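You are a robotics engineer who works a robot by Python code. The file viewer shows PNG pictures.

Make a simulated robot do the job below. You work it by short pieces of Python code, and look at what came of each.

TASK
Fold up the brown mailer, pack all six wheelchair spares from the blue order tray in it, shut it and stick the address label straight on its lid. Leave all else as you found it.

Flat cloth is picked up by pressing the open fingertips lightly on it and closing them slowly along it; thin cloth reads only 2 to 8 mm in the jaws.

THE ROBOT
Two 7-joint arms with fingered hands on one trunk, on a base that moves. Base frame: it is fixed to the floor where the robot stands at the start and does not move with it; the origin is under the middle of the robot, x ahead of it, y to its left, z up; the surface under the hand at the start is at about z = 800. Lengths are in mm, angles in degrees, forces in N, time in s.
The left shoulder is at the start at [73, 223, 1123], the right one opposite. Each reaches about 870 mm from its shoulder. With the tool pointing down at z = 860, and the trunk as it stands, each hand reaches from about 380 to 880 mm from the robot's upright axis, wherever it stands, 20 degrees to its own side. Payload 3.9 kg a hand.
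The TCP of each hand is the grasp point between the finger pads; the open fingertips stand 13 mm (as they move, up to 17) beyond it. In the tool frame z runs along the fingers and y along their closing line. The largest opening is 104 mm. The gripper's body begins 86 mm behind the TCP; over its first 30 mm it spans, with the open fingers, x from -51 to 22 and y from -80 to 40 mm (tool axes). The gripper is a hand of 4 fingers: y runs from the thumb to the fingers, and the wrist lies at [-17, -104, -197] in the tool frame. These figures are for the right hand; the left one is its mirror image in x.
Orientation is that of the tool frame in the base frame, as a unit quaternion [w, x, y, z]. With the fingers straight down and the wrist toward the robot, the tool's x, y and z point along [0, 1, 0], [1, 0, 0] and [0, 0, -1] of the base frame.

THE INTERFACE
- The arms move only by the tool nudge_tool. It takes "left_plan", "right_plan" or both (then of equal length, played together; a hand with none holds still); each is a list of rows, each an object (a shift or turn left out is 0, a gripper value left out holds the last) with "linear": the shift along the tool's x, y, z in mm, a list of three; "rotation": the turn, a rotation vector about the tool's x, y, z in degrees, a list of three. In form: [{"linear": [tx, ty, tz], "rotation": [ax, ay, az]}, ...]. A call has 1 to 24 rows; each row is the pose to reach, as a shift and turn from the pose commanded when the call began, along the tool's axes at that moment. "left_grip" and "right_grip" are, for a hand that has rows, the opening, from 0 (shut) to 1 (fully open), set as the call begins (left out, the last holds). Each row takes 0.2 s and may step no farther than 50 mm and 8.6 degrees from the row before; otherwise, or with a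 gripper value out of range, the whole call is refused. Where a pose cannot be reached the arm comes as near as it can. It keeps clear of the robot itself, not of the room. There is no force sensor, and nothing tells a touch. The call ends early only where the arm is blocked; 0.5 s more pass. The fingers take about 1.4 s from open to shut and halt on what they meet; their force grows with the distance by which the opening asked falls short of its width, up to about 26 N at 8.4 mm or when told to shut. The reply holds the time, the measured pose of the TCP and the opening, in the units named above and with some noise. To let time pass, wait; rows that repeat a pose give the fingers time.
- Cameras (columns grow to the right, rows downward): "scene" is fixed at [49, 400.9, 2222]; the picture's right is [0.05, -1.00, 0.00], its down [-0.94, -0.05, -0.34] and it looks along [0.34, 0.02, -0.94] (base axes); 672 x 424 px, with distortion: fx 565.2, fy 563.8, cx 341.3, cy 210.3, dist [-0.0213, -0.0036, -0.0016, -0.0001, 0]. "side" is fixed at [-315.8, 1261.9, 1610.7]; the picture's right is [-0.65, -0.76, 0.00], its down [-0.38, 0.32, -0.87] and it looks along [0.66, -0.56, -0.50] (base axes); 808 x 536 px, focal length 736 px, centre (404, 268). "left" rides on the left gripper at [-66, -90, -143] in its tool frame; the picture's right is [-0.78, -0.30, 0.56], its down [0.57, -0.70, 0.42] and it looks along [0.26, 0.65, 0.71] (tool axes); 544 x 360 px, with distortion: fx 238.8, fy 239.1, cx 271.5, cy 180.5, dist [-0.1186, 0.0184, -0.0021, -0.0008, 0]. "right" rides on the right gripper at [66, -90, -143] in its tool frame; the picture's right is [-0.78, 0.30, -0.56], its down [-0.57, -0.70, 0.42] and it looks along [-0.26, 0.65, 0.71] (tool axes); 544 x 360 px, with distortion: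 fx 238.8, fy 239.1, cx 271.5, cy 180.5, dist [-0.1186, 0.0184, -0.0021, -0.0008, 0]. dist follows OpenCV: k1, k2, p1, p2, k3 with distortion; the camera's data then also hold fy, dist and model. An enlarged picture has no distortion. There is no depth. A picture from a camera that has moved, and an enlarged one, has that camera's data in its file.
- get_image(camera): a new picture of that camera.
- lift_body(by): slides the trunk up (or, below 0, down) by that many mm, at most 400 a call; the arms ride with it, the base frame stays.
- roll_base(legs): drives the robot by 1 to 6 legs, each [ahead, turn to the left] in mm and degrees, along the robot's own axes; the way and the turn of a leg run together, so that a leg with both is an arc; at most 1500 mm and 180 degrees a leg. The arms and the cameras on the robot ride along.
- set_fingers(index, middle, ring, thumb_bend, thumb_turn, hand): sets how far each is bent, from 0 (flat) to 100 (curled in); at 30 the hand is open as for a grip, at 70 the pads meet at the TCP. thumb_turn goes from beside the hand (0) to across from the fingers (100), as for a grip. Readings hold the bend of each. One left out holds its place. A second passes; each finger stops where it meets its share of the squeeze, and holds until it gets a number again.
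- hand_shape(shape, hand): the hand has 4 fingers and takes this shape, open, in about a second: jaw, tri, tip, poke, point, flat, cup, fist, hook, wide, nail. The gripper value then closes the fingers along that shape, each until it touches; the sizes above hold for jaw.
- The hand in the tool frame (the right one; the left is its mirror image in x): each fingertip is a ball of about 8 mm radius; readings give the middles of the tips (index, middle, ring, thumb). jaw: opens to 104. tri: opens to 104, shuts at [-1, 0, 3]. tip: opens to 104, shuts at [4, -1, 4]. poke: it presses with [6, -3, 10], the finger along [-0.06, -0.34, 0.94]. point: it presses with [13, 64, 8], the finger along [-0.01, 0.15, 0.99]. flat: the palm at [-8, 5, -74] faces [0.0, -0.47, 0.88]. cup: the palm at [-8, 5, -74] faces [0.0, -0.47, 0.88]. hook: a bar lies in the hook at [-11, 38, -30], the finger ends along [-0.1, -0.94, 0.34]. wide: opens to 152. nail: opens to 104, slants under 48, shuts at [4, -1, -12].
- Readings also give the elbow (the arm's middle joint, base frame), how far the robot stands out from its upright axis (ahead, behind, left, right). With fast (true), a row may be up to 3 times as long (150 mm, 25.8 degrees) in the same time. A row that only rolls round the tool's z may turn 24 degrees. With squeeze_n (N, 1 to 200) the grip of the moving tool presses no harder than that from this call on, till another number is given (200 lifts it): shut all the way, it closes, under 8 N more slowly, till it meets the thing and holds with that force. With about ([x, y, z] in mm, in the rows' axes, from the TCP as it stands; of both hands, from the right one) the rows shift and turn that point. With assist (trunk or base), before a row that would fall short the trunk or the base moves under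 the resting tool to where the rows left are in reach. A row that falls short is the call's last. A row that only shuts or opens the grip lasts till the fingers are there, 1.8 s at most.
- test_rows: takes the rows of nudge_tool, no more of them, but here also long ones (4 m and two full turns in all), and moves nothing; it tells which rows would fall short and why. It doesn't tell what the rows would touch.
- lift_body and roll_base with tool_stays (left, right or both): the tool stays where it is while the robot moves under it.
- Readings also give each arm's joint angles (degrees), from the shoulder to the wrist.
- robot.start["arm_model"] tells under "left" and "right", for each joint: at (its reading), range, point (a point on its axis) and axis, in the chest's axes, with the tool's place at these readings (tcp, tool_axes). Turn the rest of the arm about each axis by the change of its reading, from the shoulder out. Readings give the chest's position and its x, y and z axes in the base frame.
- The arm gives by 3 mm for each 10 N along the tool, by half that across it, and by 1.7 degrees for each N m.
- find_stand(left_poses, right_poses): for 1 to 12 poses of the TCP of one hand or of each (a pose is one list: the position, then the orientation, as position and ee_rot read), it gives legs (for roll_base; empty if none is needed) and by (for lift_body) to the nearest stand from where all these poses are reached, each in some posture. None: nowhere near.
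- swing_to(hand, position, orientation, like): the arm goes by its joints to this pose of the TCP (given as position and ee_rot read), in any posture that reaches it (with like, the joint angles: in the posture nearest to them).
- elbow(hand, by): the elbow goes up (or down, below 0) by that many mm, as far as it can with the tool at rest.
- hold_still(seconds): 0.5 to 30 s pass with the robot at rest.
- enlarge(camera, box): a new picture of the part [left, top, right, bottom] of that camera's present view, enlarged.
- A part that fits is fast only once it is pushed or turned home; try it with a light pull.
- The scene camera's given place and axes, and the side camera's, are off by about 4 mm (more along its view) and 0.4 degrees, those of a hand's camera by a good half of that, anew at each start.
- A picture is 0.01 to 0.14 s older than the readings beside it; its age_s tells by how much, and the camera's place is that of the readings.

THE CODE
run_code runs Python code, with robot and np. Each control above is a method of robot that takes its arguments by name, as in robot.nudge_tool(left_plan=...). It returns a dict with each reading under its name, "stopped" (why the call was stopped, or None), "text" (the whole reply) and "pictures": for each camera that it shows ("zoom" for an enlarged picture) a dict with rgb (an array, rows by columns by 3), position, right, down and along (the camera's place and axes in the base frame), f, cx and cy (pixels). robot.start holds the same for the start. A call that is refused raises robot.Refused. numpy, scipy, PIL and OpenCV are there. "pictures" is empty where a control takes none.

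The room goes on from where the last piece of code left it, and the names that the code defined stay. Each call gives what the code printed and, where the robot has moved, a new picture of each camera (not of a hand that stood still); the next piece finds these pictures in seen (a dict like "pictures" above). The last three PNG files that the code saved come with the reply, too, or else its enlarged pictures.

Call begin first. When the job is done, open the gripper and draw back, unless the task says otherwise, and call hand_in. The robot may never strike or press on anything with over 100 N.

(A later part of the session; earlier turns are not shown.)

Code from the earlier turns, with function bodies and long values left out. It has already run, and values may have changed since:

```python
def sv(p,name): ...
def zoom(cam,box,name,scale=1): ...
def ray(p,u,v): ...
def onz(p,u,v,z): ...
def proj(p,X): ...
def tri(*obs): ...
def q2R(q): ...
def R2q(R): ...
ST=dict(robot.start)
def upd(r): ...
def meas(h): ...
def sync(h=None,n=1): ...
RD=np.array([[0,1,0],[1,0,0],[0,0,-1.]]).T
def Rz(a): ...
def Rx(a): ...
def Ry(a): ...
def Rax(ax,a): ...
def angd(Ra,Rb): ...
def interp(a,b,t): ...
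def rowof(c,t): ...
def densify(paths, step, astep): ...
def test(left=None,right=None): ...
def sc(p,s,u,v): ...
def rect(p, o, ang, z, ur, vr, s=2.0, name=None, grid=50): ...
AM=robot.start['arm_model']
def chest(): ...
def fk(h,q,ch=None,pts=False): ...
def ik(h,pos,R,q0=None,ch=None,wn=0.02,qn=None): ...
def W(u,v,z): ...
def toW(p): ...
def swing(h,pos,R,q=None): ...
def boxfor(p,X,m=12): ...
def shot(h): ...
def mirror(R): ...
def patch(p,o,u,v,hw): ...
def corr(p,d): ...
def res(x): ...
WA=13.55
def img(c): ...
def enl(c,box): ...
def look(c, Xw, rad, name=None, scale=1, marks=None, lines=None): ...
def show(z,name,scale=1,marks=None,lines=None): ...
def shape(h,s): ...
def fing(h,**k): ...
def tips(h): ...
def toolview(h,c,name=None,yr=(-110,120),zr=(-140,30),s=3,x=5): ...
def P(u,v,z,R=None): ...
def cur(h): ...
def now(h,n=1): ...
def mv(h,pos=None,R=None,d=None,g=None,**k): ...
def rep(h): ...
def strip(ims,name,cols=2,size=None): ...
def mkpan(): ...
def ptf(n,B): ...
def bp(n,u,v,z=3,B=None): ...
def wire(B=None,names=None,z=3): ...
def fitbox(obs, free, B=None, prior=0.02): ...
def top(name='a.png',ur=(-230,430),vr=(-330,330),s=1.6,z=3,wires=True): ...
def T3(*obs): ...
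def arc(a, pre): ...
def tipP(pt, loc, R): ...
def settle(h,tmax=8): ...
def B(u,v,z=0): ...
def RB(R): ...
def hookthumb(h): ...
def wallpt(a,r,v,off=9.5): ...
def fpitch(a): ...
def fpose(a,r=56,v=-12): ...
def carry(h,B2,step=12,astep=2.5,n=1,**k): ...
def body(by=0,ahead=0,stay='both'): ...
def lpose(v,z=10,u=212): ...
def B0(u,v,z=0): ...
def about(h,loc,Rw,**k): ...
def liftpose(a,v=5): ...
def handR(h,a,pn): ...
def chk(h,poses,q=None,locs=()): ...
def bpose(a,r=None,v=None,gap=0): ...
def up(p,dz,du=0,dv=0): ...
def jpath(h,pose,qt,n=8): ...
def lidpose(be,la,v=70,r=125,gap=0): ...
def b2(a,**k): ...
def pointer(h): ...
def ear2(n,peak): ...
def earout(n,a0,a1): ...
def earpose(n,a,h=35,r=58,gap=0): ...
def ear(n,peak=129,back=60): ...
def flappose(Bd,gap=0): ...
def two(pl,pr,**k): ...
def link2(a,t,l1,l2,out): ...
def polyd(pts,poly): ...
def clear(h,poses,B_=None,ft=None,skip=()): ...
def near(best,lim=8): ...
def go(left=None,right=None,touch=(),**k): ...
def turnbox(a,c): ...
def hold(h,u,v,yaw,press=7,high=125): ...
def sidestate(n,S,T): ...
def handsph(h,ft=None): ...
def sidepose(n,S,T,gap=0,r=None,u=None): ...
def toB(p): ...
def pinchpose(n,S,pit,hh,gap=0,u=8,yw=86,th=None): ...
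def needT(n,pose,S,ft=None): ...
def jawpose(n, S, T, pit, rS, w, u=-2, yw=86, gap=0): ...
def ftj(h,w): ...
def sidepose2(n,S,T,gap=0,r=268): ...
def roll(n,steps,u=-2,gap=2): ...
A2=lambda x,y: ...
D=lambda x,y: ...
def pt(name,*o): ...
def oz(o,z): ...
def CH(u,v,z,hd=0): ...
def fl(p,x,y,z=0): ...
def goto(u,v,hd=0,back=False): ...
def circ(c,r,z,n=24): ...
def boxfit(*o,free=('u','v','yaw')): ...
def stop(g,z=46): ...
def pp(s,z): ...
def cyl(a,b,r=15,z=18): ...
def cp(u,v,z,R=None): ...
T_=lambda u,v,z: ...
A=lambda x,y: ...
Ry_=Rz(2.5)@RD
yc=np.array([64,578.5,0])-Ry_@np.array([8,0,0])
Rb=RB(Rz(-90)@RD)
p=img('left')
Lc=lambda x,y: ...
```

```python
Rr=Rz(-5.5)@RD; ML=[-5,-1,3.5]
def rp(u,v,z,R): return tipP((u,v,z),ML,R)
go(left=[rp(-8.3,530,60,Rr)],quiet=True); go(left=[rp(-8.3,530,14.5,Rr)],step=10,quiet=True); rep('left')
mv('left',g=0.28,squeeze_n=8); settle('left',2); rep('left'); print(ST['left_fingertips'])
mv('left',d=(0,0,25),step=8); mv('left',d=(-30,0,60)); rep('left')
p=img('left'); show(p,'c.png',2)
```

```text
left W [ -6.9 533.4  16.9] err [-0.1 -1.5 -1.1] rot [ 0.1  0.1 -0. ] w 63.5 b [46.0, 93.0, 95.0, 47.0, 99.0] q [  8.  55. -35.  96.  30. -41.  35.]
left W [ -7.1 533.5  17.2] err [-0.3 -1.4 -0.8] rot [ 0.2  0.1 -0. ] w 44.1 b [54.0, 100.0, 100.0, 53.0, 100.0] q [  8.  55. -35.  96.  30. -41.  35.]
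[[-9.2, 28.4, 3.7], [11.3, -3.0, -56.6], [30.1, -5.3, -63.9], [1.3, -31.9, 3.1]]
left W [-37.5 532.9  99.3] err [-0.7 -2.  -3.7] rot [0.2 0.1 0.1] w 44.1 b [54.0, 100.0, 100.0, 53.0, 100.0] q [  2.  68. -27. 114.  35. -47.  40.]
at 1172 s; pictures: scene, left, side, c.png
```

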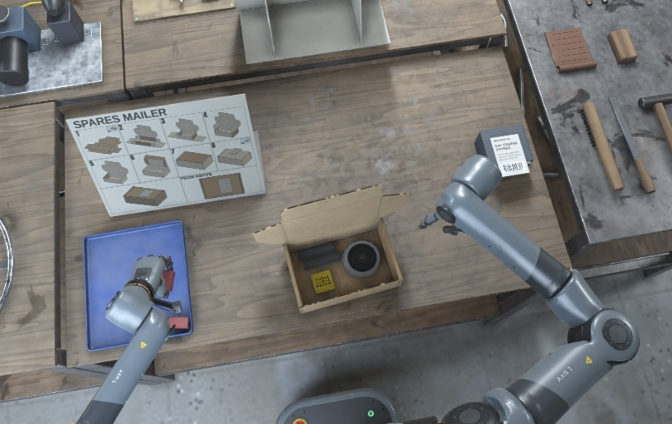

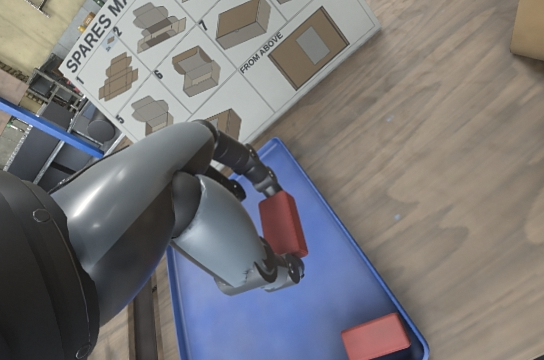

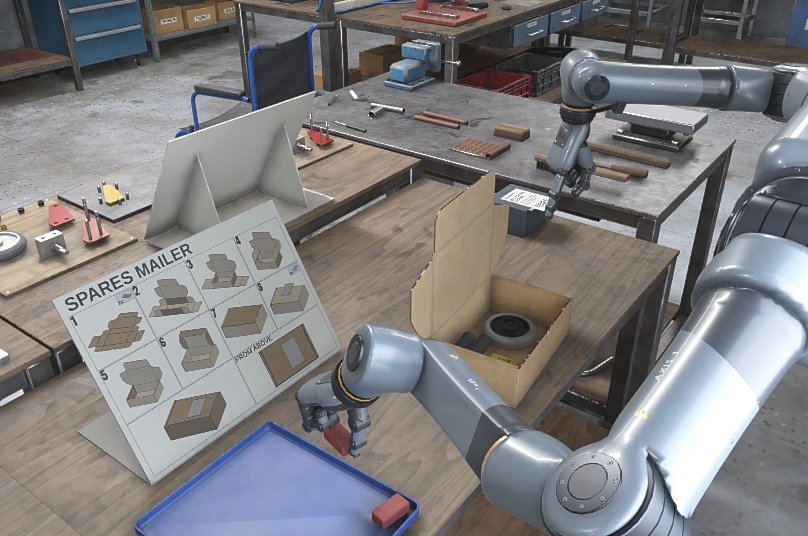

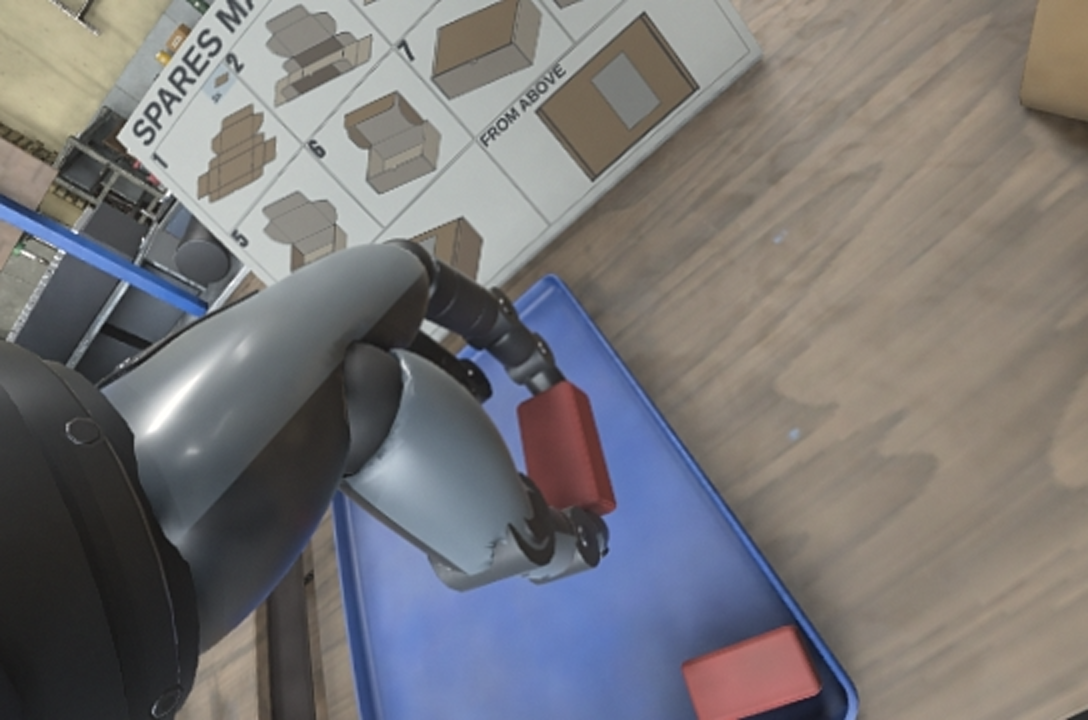

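```python
Rb=RB(Rz(-45)@RD); ML=[-4.5,-1.7,3.5]
bq=lambda u,v,z,R=None: tipP(B(u,v,z),ML,Rb if R is None else R)
print({k:v[:2] for k,v in clear('left',[bq(1,-41.5,38)]).items() if v[0]<25})
go(left=[P(-90,450,135,Rz(-25)@RD),P(-120,300,140,Rb),bq(-15,-25,130),bq(1,-41.5,55)],quiet=True,step=28); go(left=[bq(1,-41.5,38.3)],quiet=True,step=4); rep('left')
mv('left',g=0.58,squeeze_n=200); settle('left',2)
go(left=[bq(1,-41.5,70),bq(-15,-25,135),P(-120,300,140,Rb),P(-110,480,130,Rz(-15)@RD),P(-100,550,90,Rz(-5)@RD)],quiet=True,step=28)
z1=look('scene',B(0,0,30),150,'a.png',1.5); p=img('left'); show(p,'b.png',2); z2=look('left',(-126,530,15),45,'c.png',2)
```

```text
{'lid': (18.7, 'palm')}
left W [-54.1  67.4  41.3] err [ 0.3 -3.4 -0.5] rot [-0.1  0.1 -0.2] w 43.7 b [54.0, 100.0, 100.0, 52.0, 100.0] q [ 36.  15. -66.  86.  17. -55.  38.]
at 1186 s; pictures: scene, left, side, a.png, b.png, c.png
```

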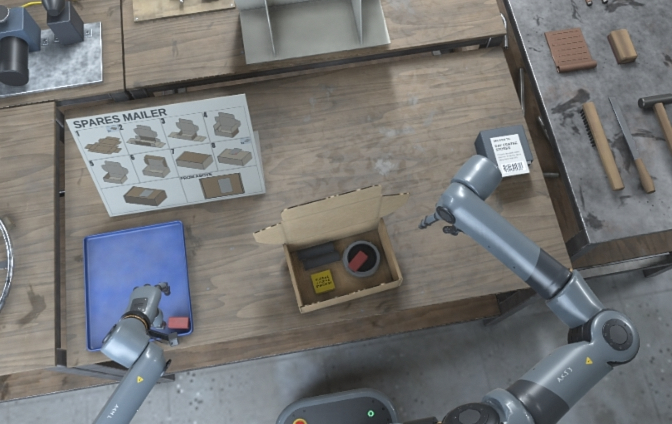

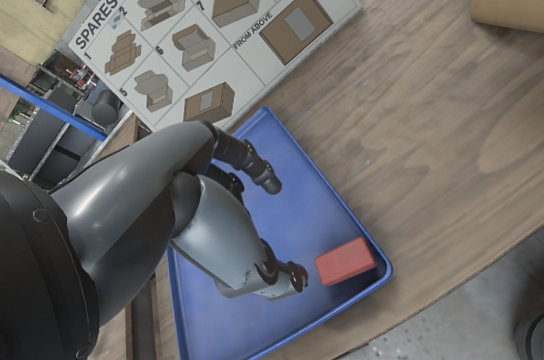

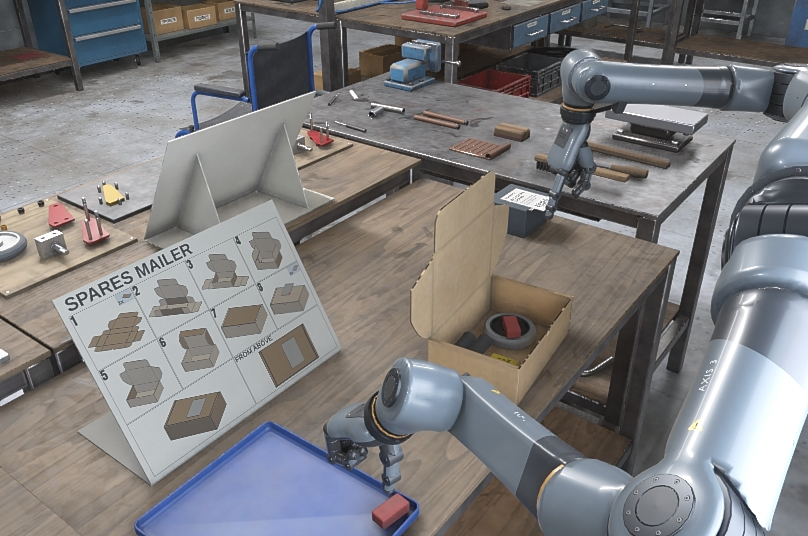

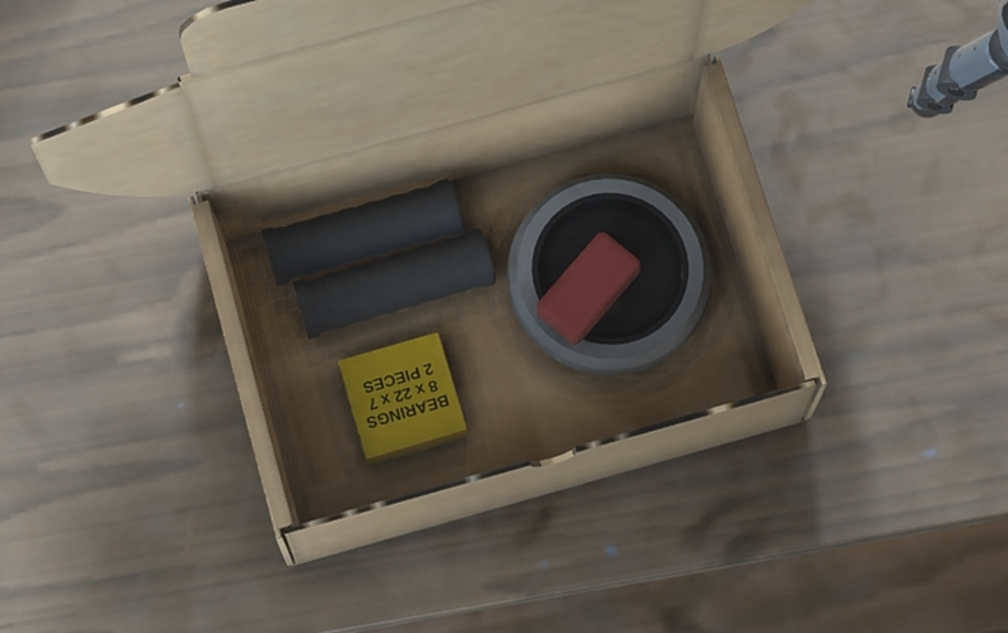

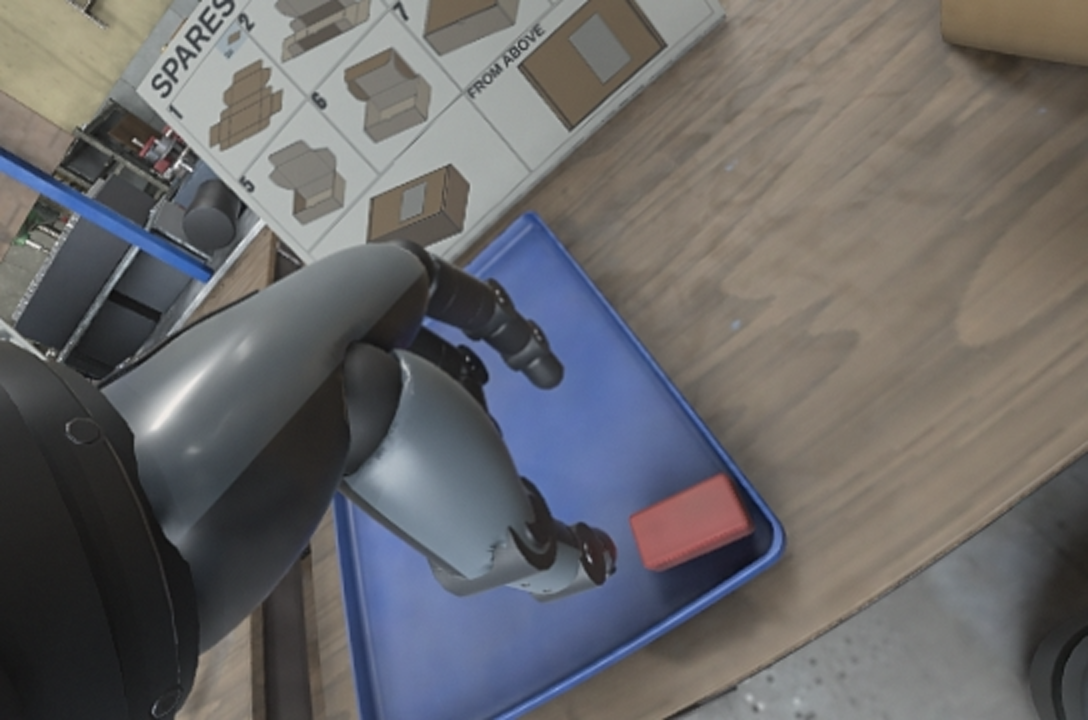

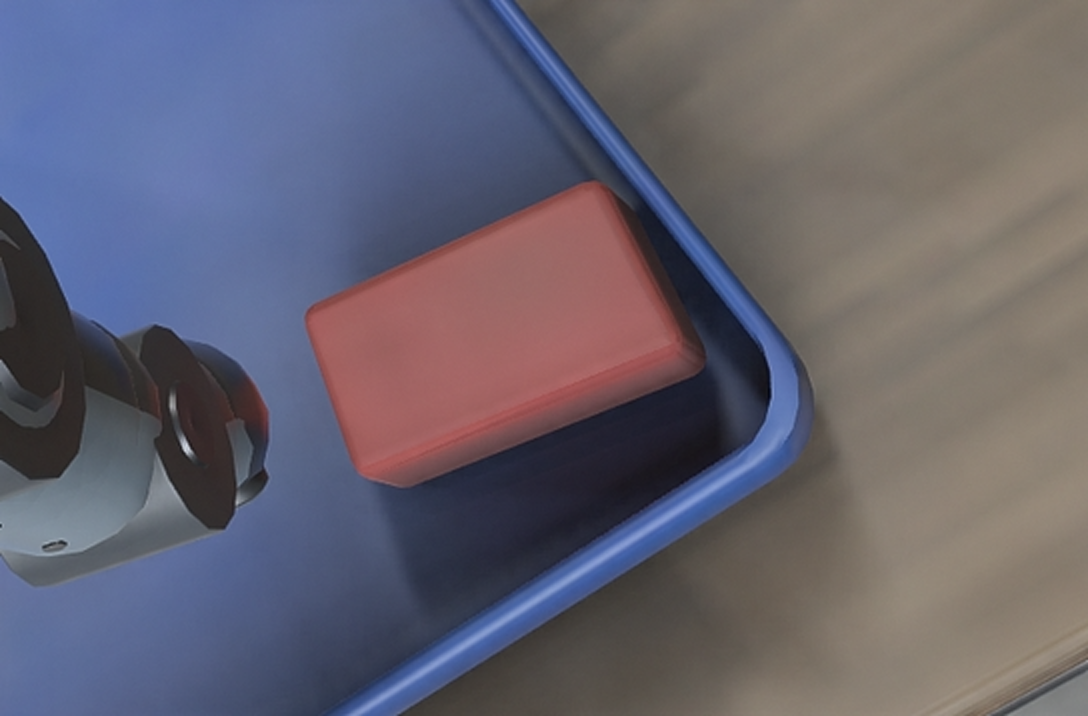

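```python
Z=lambda x,y:(z2,2,x,y)
for n,o,z in [('fr',Z(600,181),21),('nr',Z(680,345),21),('nl',Z(358,474),21),('fl',Z(305,315),21),('nl bottom',Z(405,487),4),('nr bottom',Z(704,368),4),('rim in',Z(420,660),16),('rim in',Z(700,475),16),('rim out',Z(470,675),16),('rim r in',Z(560,100),16)]: print(n,oz(o,z).round(1))
print(ST['left_fingertips'])
```

```text
fr [-118.8  506.6   21. ]
nr [-141.6  511.4   21. ]
nl [-132.4  558.1   21. ]
fl [-109.7  553.5   21. ]
nl bottom [-132.6  558.     4. ]
nr bottom [-141.4  512.2    4. ]
rim in [-154.4  564.5   16. ]
rim in [-154.1  519.7   16. ]
rim out [-158.9  559.4   16. ]
rim r in [-104.   504.3   16. ]
[[-9.9, 37.7, 3.8], [11.3, -3.8, -45.8], [30.3, -6.6, -54.0], [0.3, -38.8, 3.2]]
at 1186 s; pictures: none, as the robot has not moved
```

```python
mv('left',g=0.38); settle('left',2); ft=np.array(ST['left_fingertips']); print(ft)
Rr=Rz(0)@RD; th=lambda u,v,z: tipP((u,v,z),ft[3],Rr)
go(left=[th(-144,545,55)],quiet=True); e=toW(meas('left')[0])-cur('left')[0]; print(e, tips('left')[[0,3]])
e=e*0.7
go(left=[th(-144-e[0],545-e[1],16.5)],step=5,quiet=True); rep('left'); print(tips('left')[[0,3]])
mv('left',g=0.04,squeeze_n=9); settle('left',2); rep('left'); print(ST['left_fingertips'])
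mv('left',d=(2,2,25),step=8); mv('left',d=(25,0,50)); rep('left')
p=img('left'); show(p,'c.png',2); z3=look('side',cur('left')[0],70,'b.png',1)
```

```text
[[ -8.8  27.1   5.6]
 [ 11.3  -3.8 -45.8]
 [ 30.3  -6.6 -54. ]
 [  0.  -29.1   2.9]]
[-3.5 -2.3 -1.3] [[ -91.4  533.9   51. ]
 [-147.5  542.8   53.7]]
left W [-113.6  546.6   19.5] err [-1.2  0.   0.1] rot [ 0.2  0.1 -0.2] w 37.8 b [55.0, 93.0, 95.0, 56.0, 100.0] q [-15.  60. -25. 113.  16. -41.  47.]
[[ -86.5  537.8   13.8]
 [-142.7  546.7   16.7]]
left W [-115.1  546.1   20.2] err [-2.7 -0.5  0.8] rot [ 0.1  0.1 -0.2] w 20.1 b [64.0, 100.0, 100.0, 61.0, 100.0] q [-15.  60. -25. 113.  16. -41.  47.]
[[-8.1, 16.2, 4.0], [11.0, -2.9, -57.5], [29.9, -4.6, -63.8], [0.6, -21.3, 3.1]]
left W [-85.6 546.7  93.9] err [-0.2 -1.9 -0.5] rot [ 0.1  0.1 -0.2] w 20.1 b [64.0, 100.0, 100.0, 61.0, 100.0] q [-11.  68. -21. 120.  27. -47.  48.]
at 1196 s; pictures: scene, left, side, c.png, b.png
```

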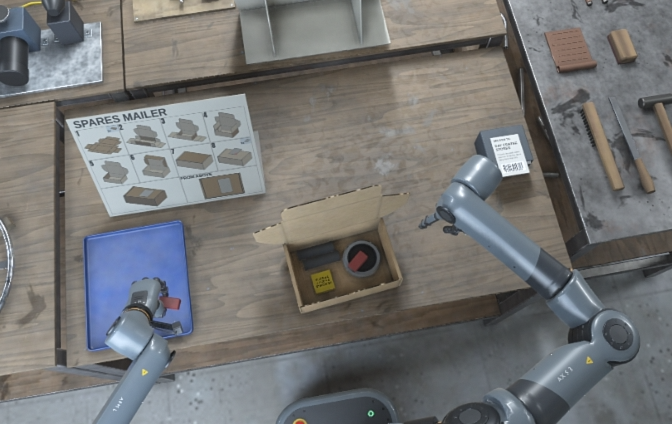

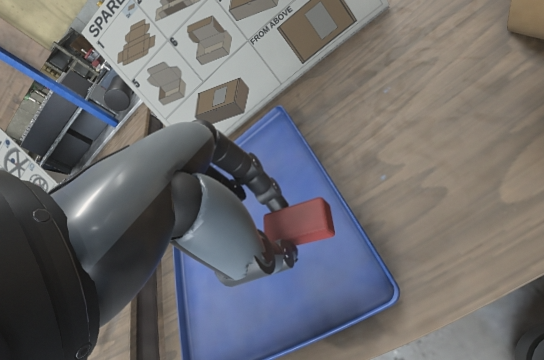

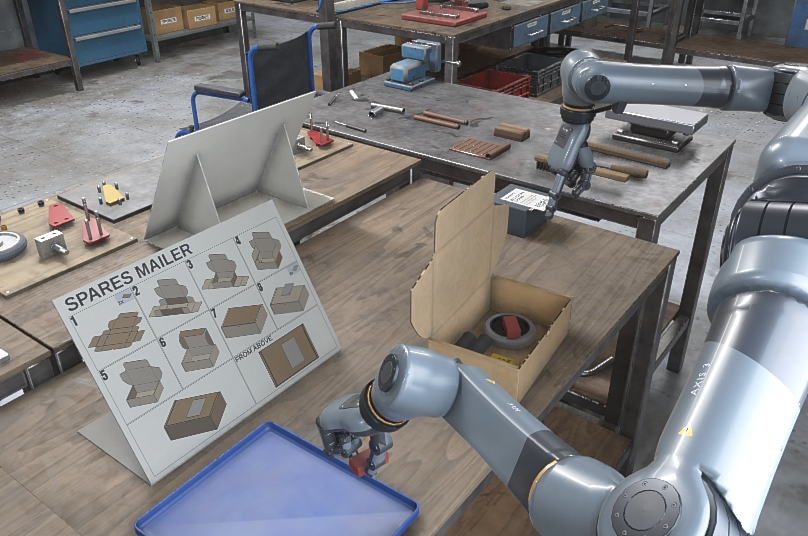

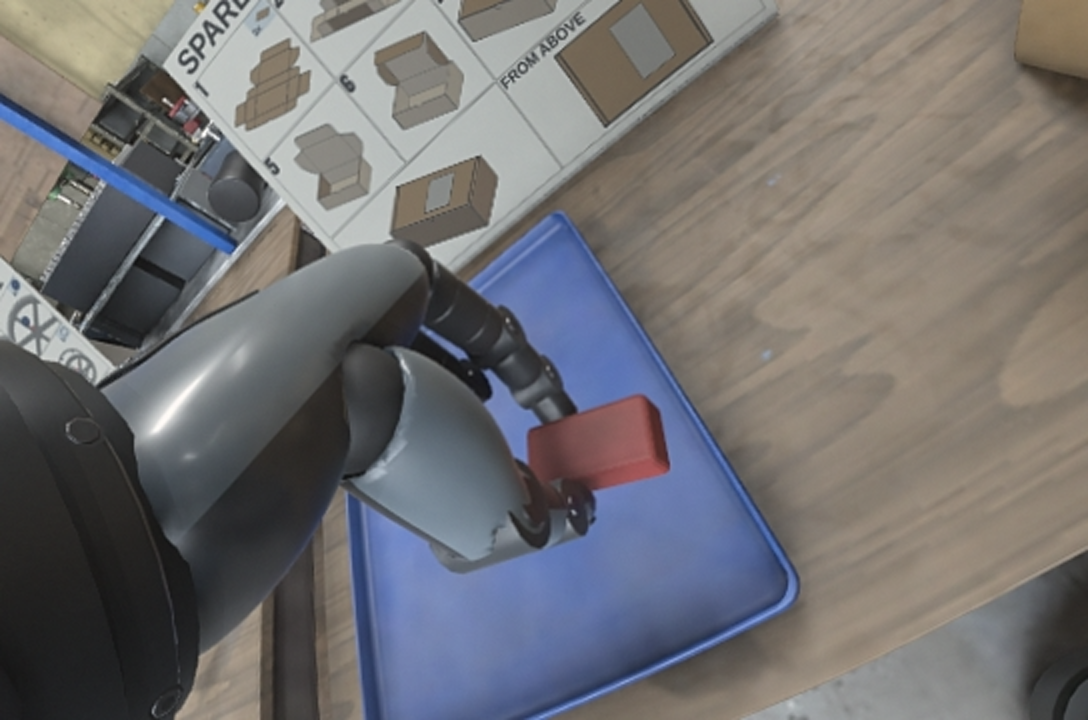

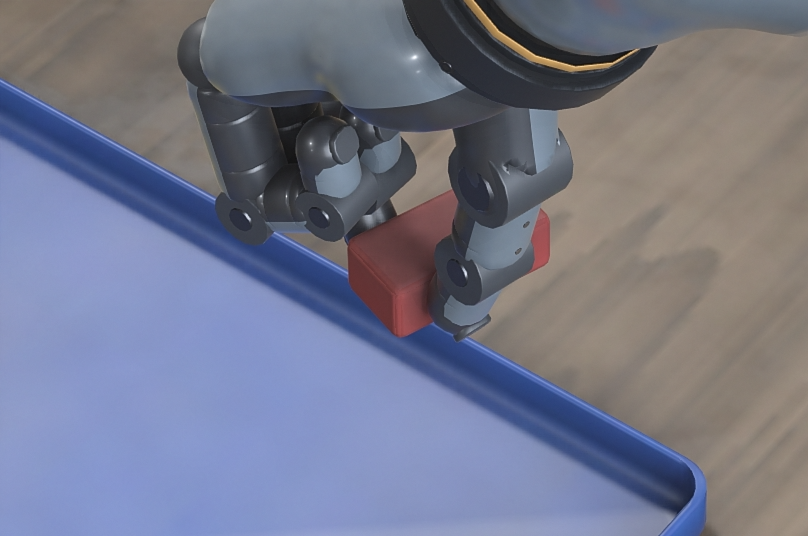

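```python
Rb=RB(Rz(-78)@RD); ML=[-12.6,-4.3,3.5]
yb=toB(toW(onz(*sc(z1,1.5,402,391),822))); print(yb)
print({k:v[:2] for k,v in clear('left',[bq(yb[0],yb[1]-2,36)]).items() if v[0]<25})
go(left=[P(-100,450,135,Rz(-35)@RD),P(-120,320,140,Rb),bq(-30,55,130),bq(yb[0],yb[1],52)],quiet=True,step=28); go(left=[bq(yb[0],yb[1],36)],quiet=True,step=4); rep('left')
mv('left',g=0.34,squeeze_n=200); settle('left',2)
go(left=[bq(yb[0],yb[1],70),bq(-30,55,135),P(-120,320,150,Rb),P(-110,430,160,Rz(-45)@RD)],quiet=True,step=28)
z1=look('scene',B(0,0,30),150,'a.png',1.5); z2=look('side',B(0,0,120),220,'b.png',1.3,lines=wire(names=['lid','T','fL','fR']))
```

```text
[-20.   56.2  22. ]
{'base': (24.5, 'indextip'), 'tL': (19.0, 'thumb'), 'IL': (19.0, 'thumb')}
left W [-75.6 163.9  40. ] err [-1.3  0.4  0.5] rot [-0.1  0.1  0.1] w 3.1 b [68.0, 93.0, 95.0, 68.0, 100.0] q [ 36.  34. -62.  99.  54. -49. -11.]
at 1208 s; pictures: scene, left, side, a.png, b.png
```

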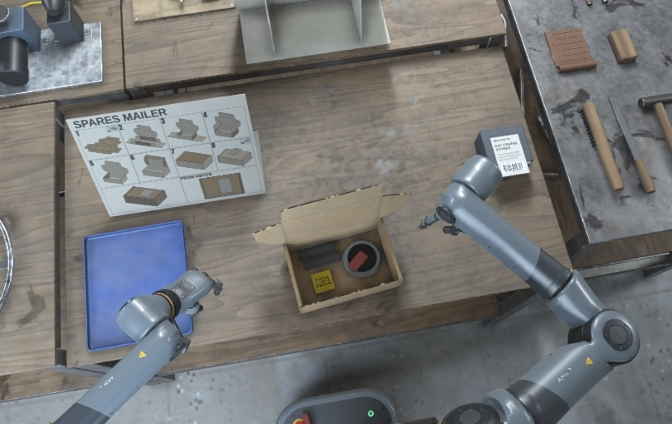

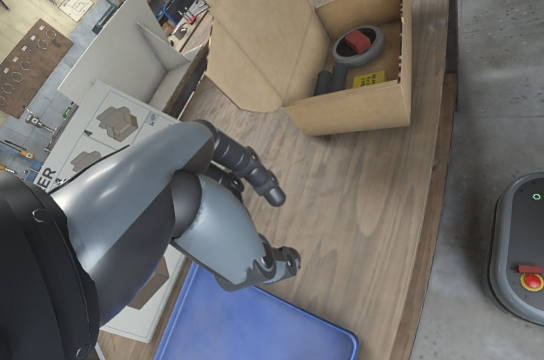

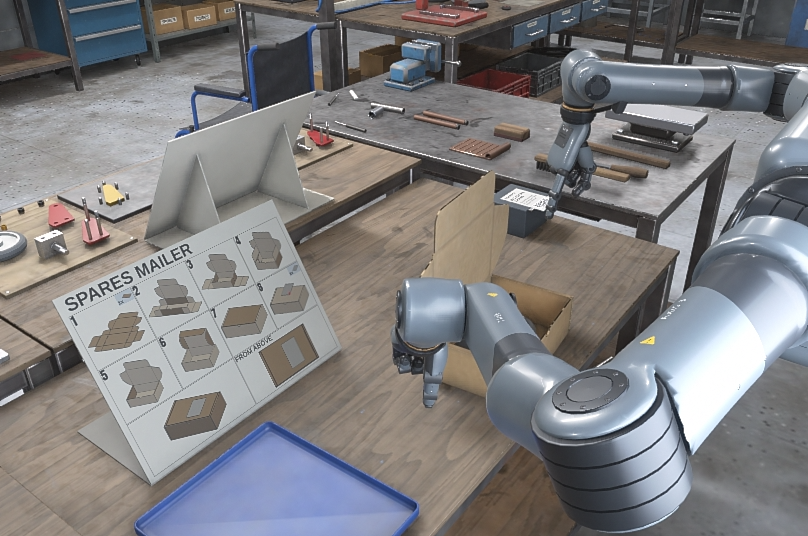

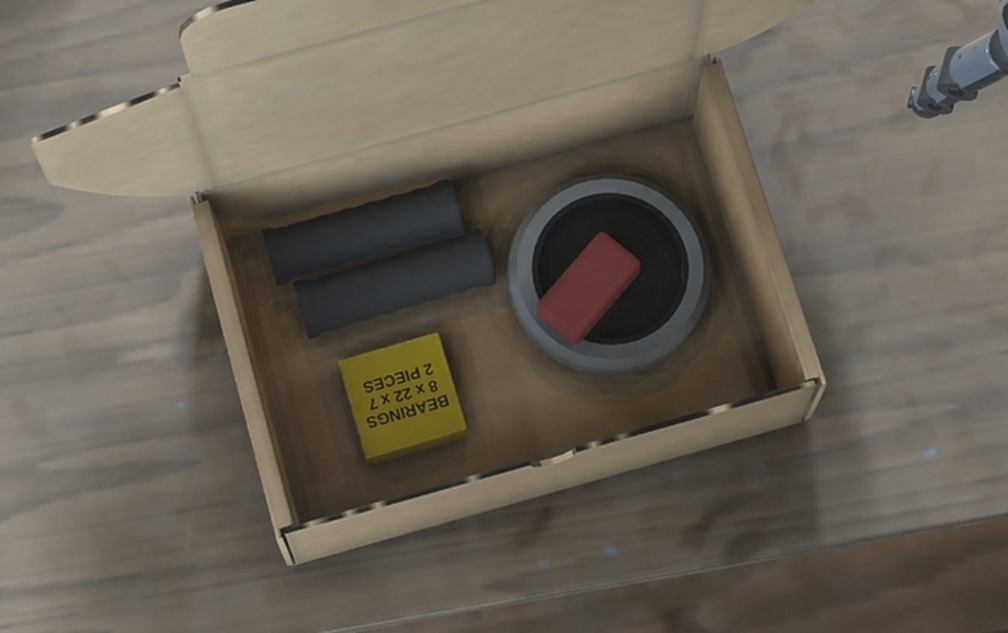

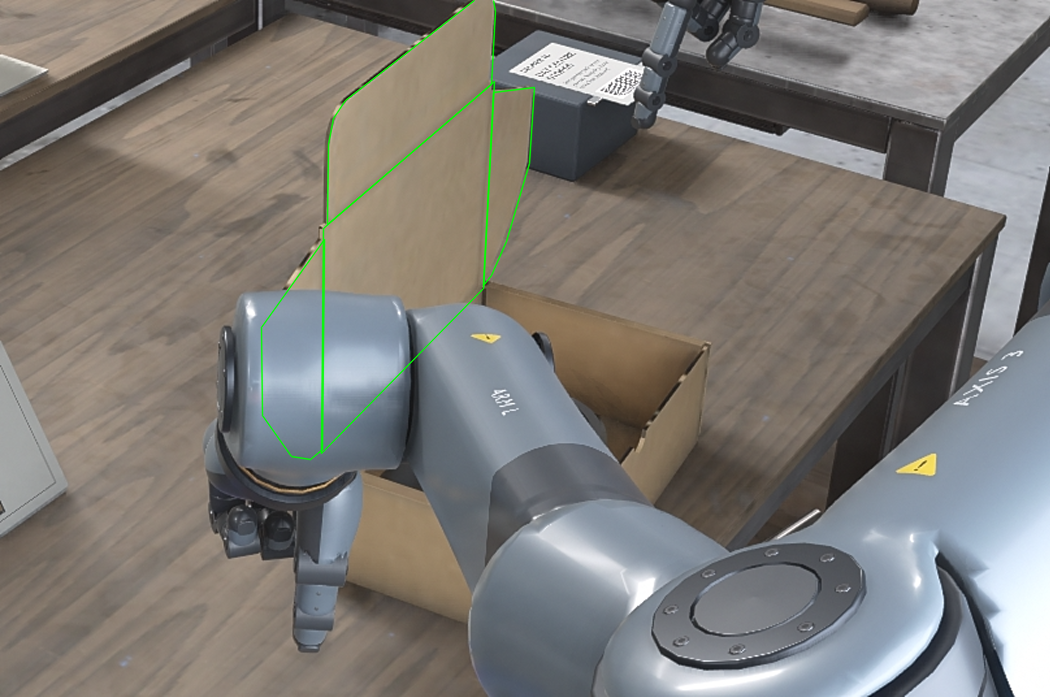

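```python
zs=enl('scene',[265,375,395,424]); show(zs,'a.png',1.6)
p=img('left'); zl=enl('left',[470,225,544,325]); show(zl,'b.png',2)
p2=img('right'); zr=enl('right',[60,0,200,110]); show(zr,'c.png',2)
print(ST['robot x, y, heading'],toW(chest()[0]),ST['trunk travel left (down, up)'])
```

```text
[-108.5, 385.8, 12.8] [-573.2  199.4  482.4] [-736.0, 204.0]
at 1208 s; pictures: a.png, b.png, c.png
```

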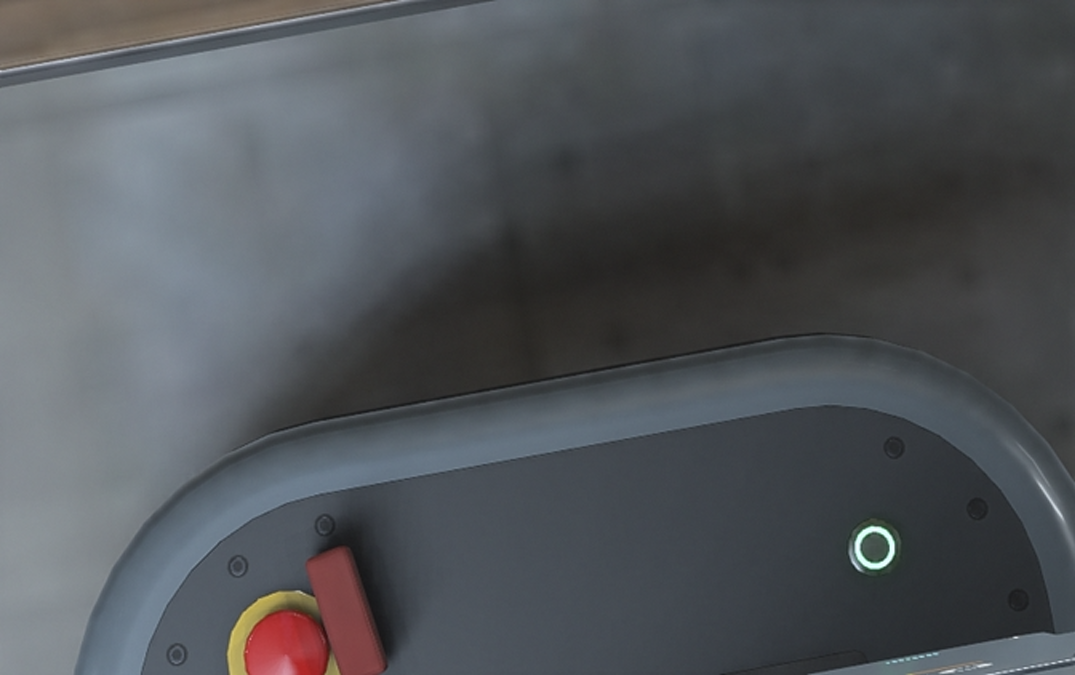

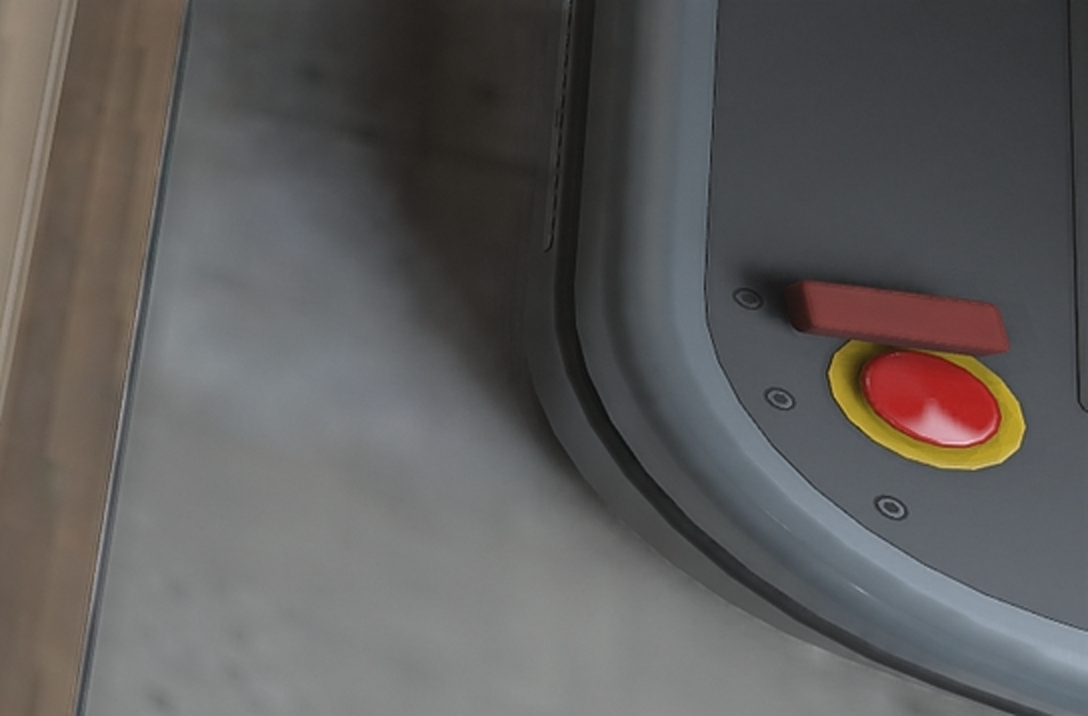

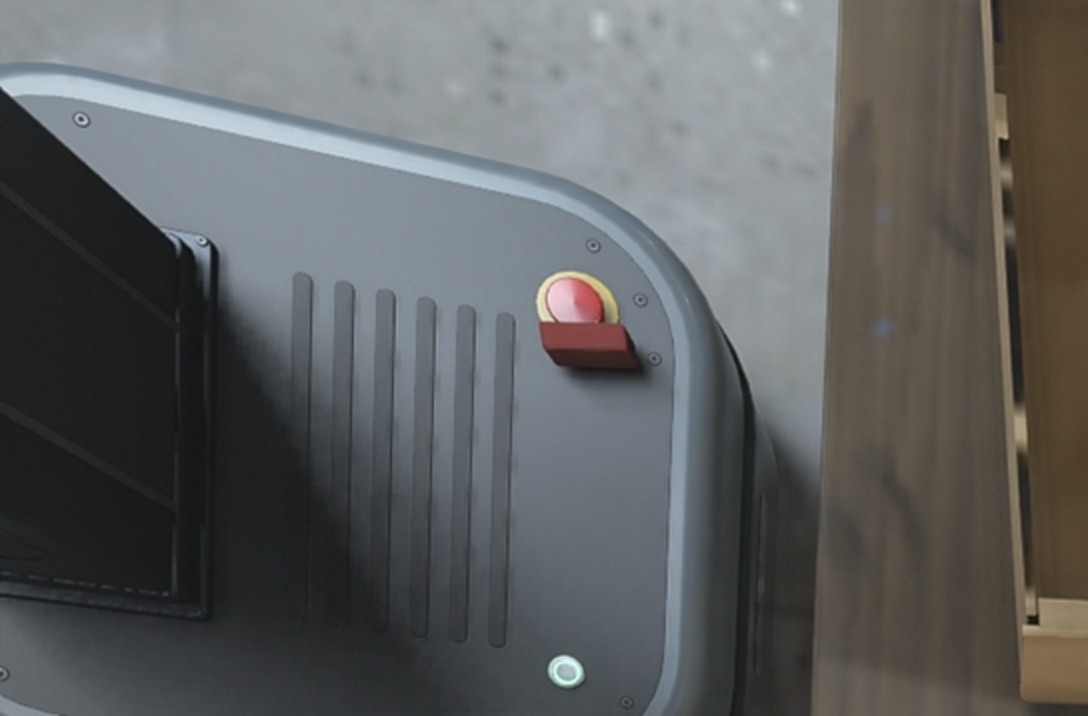

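```python
S_=lambda x,y:(zs,1.6,x,y); L_=lambda x,y:(zl,2,x,y); R_=lambda x,y:(zr,2,x,y)
a1=pt('top front right',S_(349,547),L_(803,283),R_(629,348)); a2=pt('top front left',S_(307,560),L_(806,331),R_(623,325))
a3=pt('top rear right',S_(386,667),L_(999,304),R_(543,346)); a4=pt('top rear left',S_(340,675),L_(1009,351),R_(540,323))
pt('bottom front right',L_(786,290),R_(640,370))
pt('screw',S_(325,524),L_(748,298),R_(654,359)); pt('screw2',S_(238,566),L_(780,399),R_(640,299)); pt('estop top',S_(288,655),L_(934,400),R_(574,301)); pt('green',S_(874,547),R_(565,671))
bc=(a1+a2+a3+a4)/4; print(bc)
for h in ('left','right'):
  for yw in (0,180,90,-90):
    ps=P(bc[0],bc[1],bc[2]-8,Rz(yw)@RD)
    r=robot.find_stand(**{h+'_poses':[[float(x) for x in ps[0]]+R2q(ps[1])]}); print(h,yw,r['text'][:200])
```

```text
top front right [-385.7  287.1 -529.1] [0.8 1.4 0.7]
top front left [-388.6  304.1 -534.6] [2.2 0.7 2. ]
top rear right [-432.8  278.9 -526.5] [2.3 1.6 1.5]
top rear left [-434.3  295.3 -528.4] [4.9 2.5 3.3]
bottom front right [-387.3  286.2 -558.1] [1.1 1.1]
screw [-376.   294.5 -553.1] [2.8 1.3 1.7]
screw2 [-384.9  331.4 -553.1] [2.5 1.2 1.5]
estop top [-421.   317.4 -543.3] [1.8 1.4 1. ]
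green [-425.3   81.8 -551.2] [2.2 2.2]
[-410.4  291.4 -529.7]
left 0 legs: [[-150.0, 0.0]]
by: -400.0
left 180 legs: [[0.0, -90.0], [150.0, 0.0], [0.0, 90.0]]
by: -400.0
left 90 legs: [[0.0, 26.6], [-167.7, 0.0], [0.0, -26.6]]
by: -400.0
left -90 legs: [[-150.0, 0.0]]
by: -400.0
right 0 legs: []
by: -500.0
right 180 legs: []
by: -500.0
right 90 legs: []
by: -400.0
right -90 legs: [[0.0, -90.0], [-150.0, 0.0], [0.0, 90.0]]
by: -400.0
at 1208 s; pictures: scene, side
```

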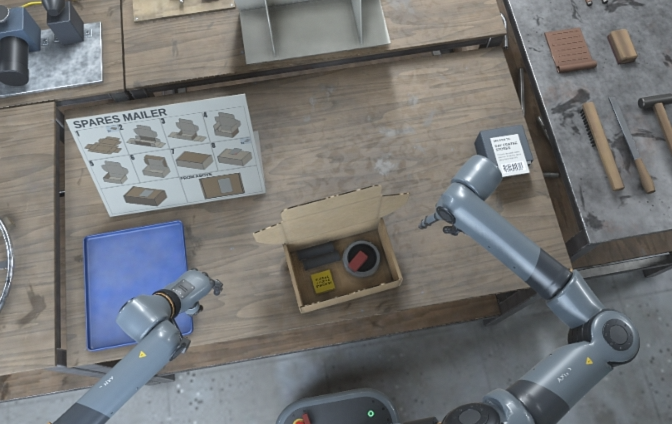

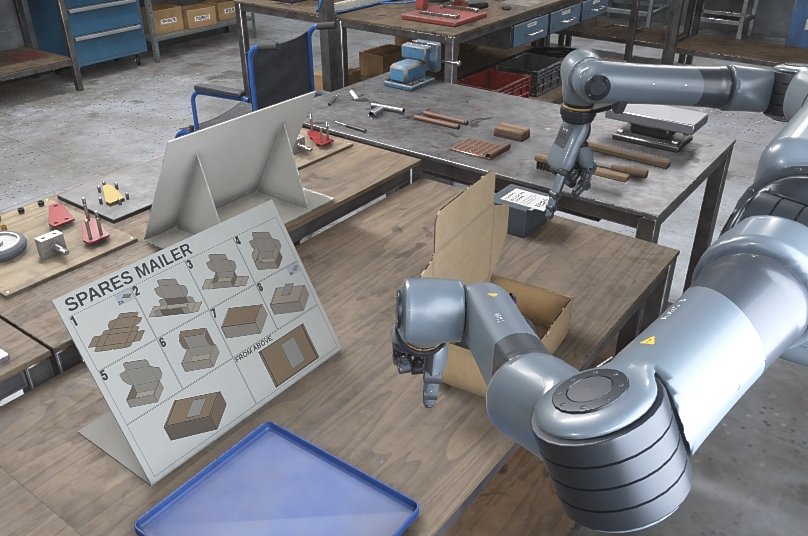

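```python
c0,Rc0=chest()
print('left pts',[toW(x).round() for x in fk('left',ST['left_joint angles'],pts=True)[2]])
rng=np.random.default_rng(0)
def best_ik(h,ps,ch,n=8):
    rg=np.array(AM[h]['range']); out=[]
    for i in range(n):
        q0=rng.uniform(rg[:,0]*.6,rg[:,1]*.6); q0[3]=rng.uniform(40,120)
        q,e,a=ik(h,ps[0],ps[1],q0,ch=ch,qn=rg.mean(1),wn=0.03)
        if e<1.5 and a<1.5:
            m=np.minimum(q-rg[:,0],rg[:,1]-q).min(); pts=fk(h,q,ch,pts=True)[2]
            if not any(np.abs(q-o[1]).max()<15 for o in out): out.append((m,q,toW(pts[3]),toW(pts[5])))
    return sorted(out,key=lambda o:-o[0])
for h,yw,pit in (('left',20,5),('left',20,12),('left',200,0),('right',0,8),('right',180,0)):
    for by in (-250,-350,-450):
        ch=(c0+[0,0,by],Rc0); ps=P(-410,291,-537,Rz(yw)@Ry(pit)@RD)
        for o in best_ik(h,ps,ch,5)[:2]: print(h,yw,pit,by,'m%.0f'%o[0],o[1].round(),'el',o[2].round(),'wr',o[3].round())
```

```text
left pts [array([-501.,  352.,  482.]), array([-498.,  421.,  483.]), array([-494.,  508.,  476.]), array([-456.,  707.,  448.]), array([-368.,  647.,  410.]), array([-175.,  517.,  353.]), array([-152.,  493.,  309.])]
left 20 5 -250 m34 [-17.  11. -63.  47. -67. -45. 134.] el [-578.  450.  -47.] wr [-497.  277. -332.]
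left 20 5 -250 m24 [-31.   1. -29.  69. 113.  31. -88.] el [-628.  405.  -31.] wr [-498.  277. -332.]
left 20 5 -350 m31 [-35.  18. -53.  81. -64. -48. 109.] el [-661.  478. -107.] wr [-497.  277. -332.]
left 20 5 -350 m25 [-25.  27. -54.  99. 139.  59. -87.] el [-614.  527. -115.] wr [-498.  277. -332.]
left 20 5 -450 m20 [-46.  22. -53. 105. -61. -55.  93.] el [-711.  488. -166.] wr [-497.  277. -332.]
left 20 5 -450 m19 [-23.  39. -60. 122. 145.  74. -90.] el [-603.  580. -190.] wr [-498.  277. -332.]
left 20 12 -250 m31 [-22.   8. -50.  52. -64. -36. 118.] el [-598.  438.  -42.] wr [-473.  286. -323.]
left 20 12 -250 m23 [-18.  15. -47.  70. 141.  43. -88.] el [-577.  472.  -44.] wr [-474.  286. -323.]
left 20 12 -350 m25 [-41.  11. -44.  84. -57. -42.  90.] el [-682.  440.  -99.] wr [-473.  286. -323.]
left 20 12 -350 m10 [-16.  33. -60.  99. 154.  62. -87.] el [-567.  554. -118.] wr [-474.  286. -323.]
left 20 12 -450 m17 [-49.  17. -48. 108. -51. -53.  79.] el [-722.  460. -162.] wr [-473.  286. -323.]
left 20 12 -450 m8 [  72.   -0. -139.  110. -145.   75.   -3.] el [-231.  344.  -84.] wr [-473.  286. -323.]
left 200 0 -250 m34 [   6.   11.  -64.   53.   55.  -63. -128.] el [-457.  449.  -54.] wr [-306.  311. -340.]
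left 200 0 -250 m28 [  22.   12. -101.   30.  -71.   47.   29.] el [-388.  446.  -36.] wr [-306.  311. -340.]
left 200 0 -350 m52 [  14.   34.  -81.   92.   63.  -63. -104.] el [-420.  555. -114.] wr [-306.  311. -340.]
left 200 0 -450 m44 [  42.   44. -103.   95.  -89.   49.   70.] el [-310.  580. -129.] wr [-306.  311. -340.]
right 0 8 -250 m4 [   0.  -19. -114.    8.  -30.  -41.  136.] el [-517.   97.  -31.] wr [-485.  273. -326.]
right 0 8 -250 m3 [-15. -20. -34.  38.  98.  34. -89.] el [-543.   91.  -32.] wr [-486.  274. -328.]
right 0 8 -350 m24 [ -23.    1.  -57.   80.  132.   53. -110.] el [-603.    0. -142.] wr [-486.  274. -328.]
right 0 8 -350 m23 [-21.  -0. -69.  62. -59. -53.  96.] el [-602.   11. -141.] wr [-486.  274. -328.]
right 0 8 -450 m28 [-30.   5. -72.  87. -56. -64.  80.] el [-645.  -12. -225.] wr [-486.  274. -328.]
right 0 8 -450 m22 [ -19.   11.  -67.  103.  142.   72. -113.] el [-594.  -49. -245.] wr [-486.  274. -328.]
right 180 0 -350 m15 [  16.   -8.  -79.   55.   51.  -78. -115.] el [-427.   47. -139.] wr [-306.  308. -340.]
right 180 0 -350 m12 [  38.  -11. -112.   32.  -75.   60.   46.] el [-352.   68. -100.] wr [-306.  308. -340.]
right 180 0 -450 m30 [ 29.   7. -88.  87.  66. -82. -95.] el [-361.  -19. -222.] wr [-306.  308. -340.]
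at 1208 s; pictures: none, as the robot has not moved
```

```python
x,y,a=ST['robot x, y, heading']; Rrob=Rz(a); RB0=np.array([x,y,0.])
blk_r=Rrob.T@(W(*bc)-RB0); print('block in robot frame',blk_r)
mv('right',d=(-50,-20,0)); 
r=upd(robot.roll_base(legs=[[-100,0]])); print(r['stopped']); r=upd(robot.roll_base(legs=[[-100,0]])); print(r['stopped']); upd(robot.hold_still(seconds=.5)); sync()
x,y,a=ST['robot x, y, heading']; bc=toW(Rz(a)@blk_r+[x,y,0]); print(bc,toW(chest()[0]),a-WA); rep('left'); rep('right'); print(tips('right').round(),toW(ST['right_elbow']))
zl=look('left',bc,70,'b.png',1.5,marks=None)
path=[P(-350,440,120,Rz(-80)@RD),P(-440,430,60,Rz(-120)@RD),P(-520,380,-20,Rz(-150)@RD)]
chk('left',path); print(test(left=path)['text'][:300])
```

```text
block in robot frame [160.   93.2 270.3]
None
None
[-612.   293.8 -529.7] [-771.3  201.8  482.9] -0.8500000000000014
left W [-312.5  433.7  157. ] err [0. 0. 0.] rot [0. 0. 0.] w 33.8 b [57.0, 93.0, 95.0, 57.0, 100.0] q [  6.  86. -31. 133.  65. -38.   7.]
right W [-330.5 -181.2  236.7] err [0. 0. 0.] rot [0. 0. 0.] w 50.4 b [0.0, 100.0, 100.0, 100.0, 87.0] q [ 27.  87. -30. 120.  87. -86. -19.]
[[-295.  -95.  200.]
 [-306. -164.  286.]
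 [-290. -174.  292.]
 [-325. -138.  240.]] [-623.5 -302.7  480.6]
[  6.  78. -26. 124.  96. -53. -50.] e0/0 wr [-352.  546.  317.] el [-653.  703.  413.] cam [-431.  517.  263.] []
[  7.  73. -36. 124.  97. -70. -85.] e0/0 wr [-373.  512.  257.] el [-647.  693.  385.] cam [-452.  541.  203.] []
[ 11.  60. -56. 122.  78. -77. -98.] e0/0 wr [-421.  418.  177.] el [-632.  659.  324.] cam [-475.  482.  123.] []
every row is in reach
left fingertips at the last pose, as now bent (base frame): [[-124.0, 563.0, 775.0], [-91.0, 567.0, 826.0], [-75.0, 556.0, 834.0], [-81.0, 591.0, 777.0]]
at 1212 s; pictures: scene, right, left, side, b.png
```

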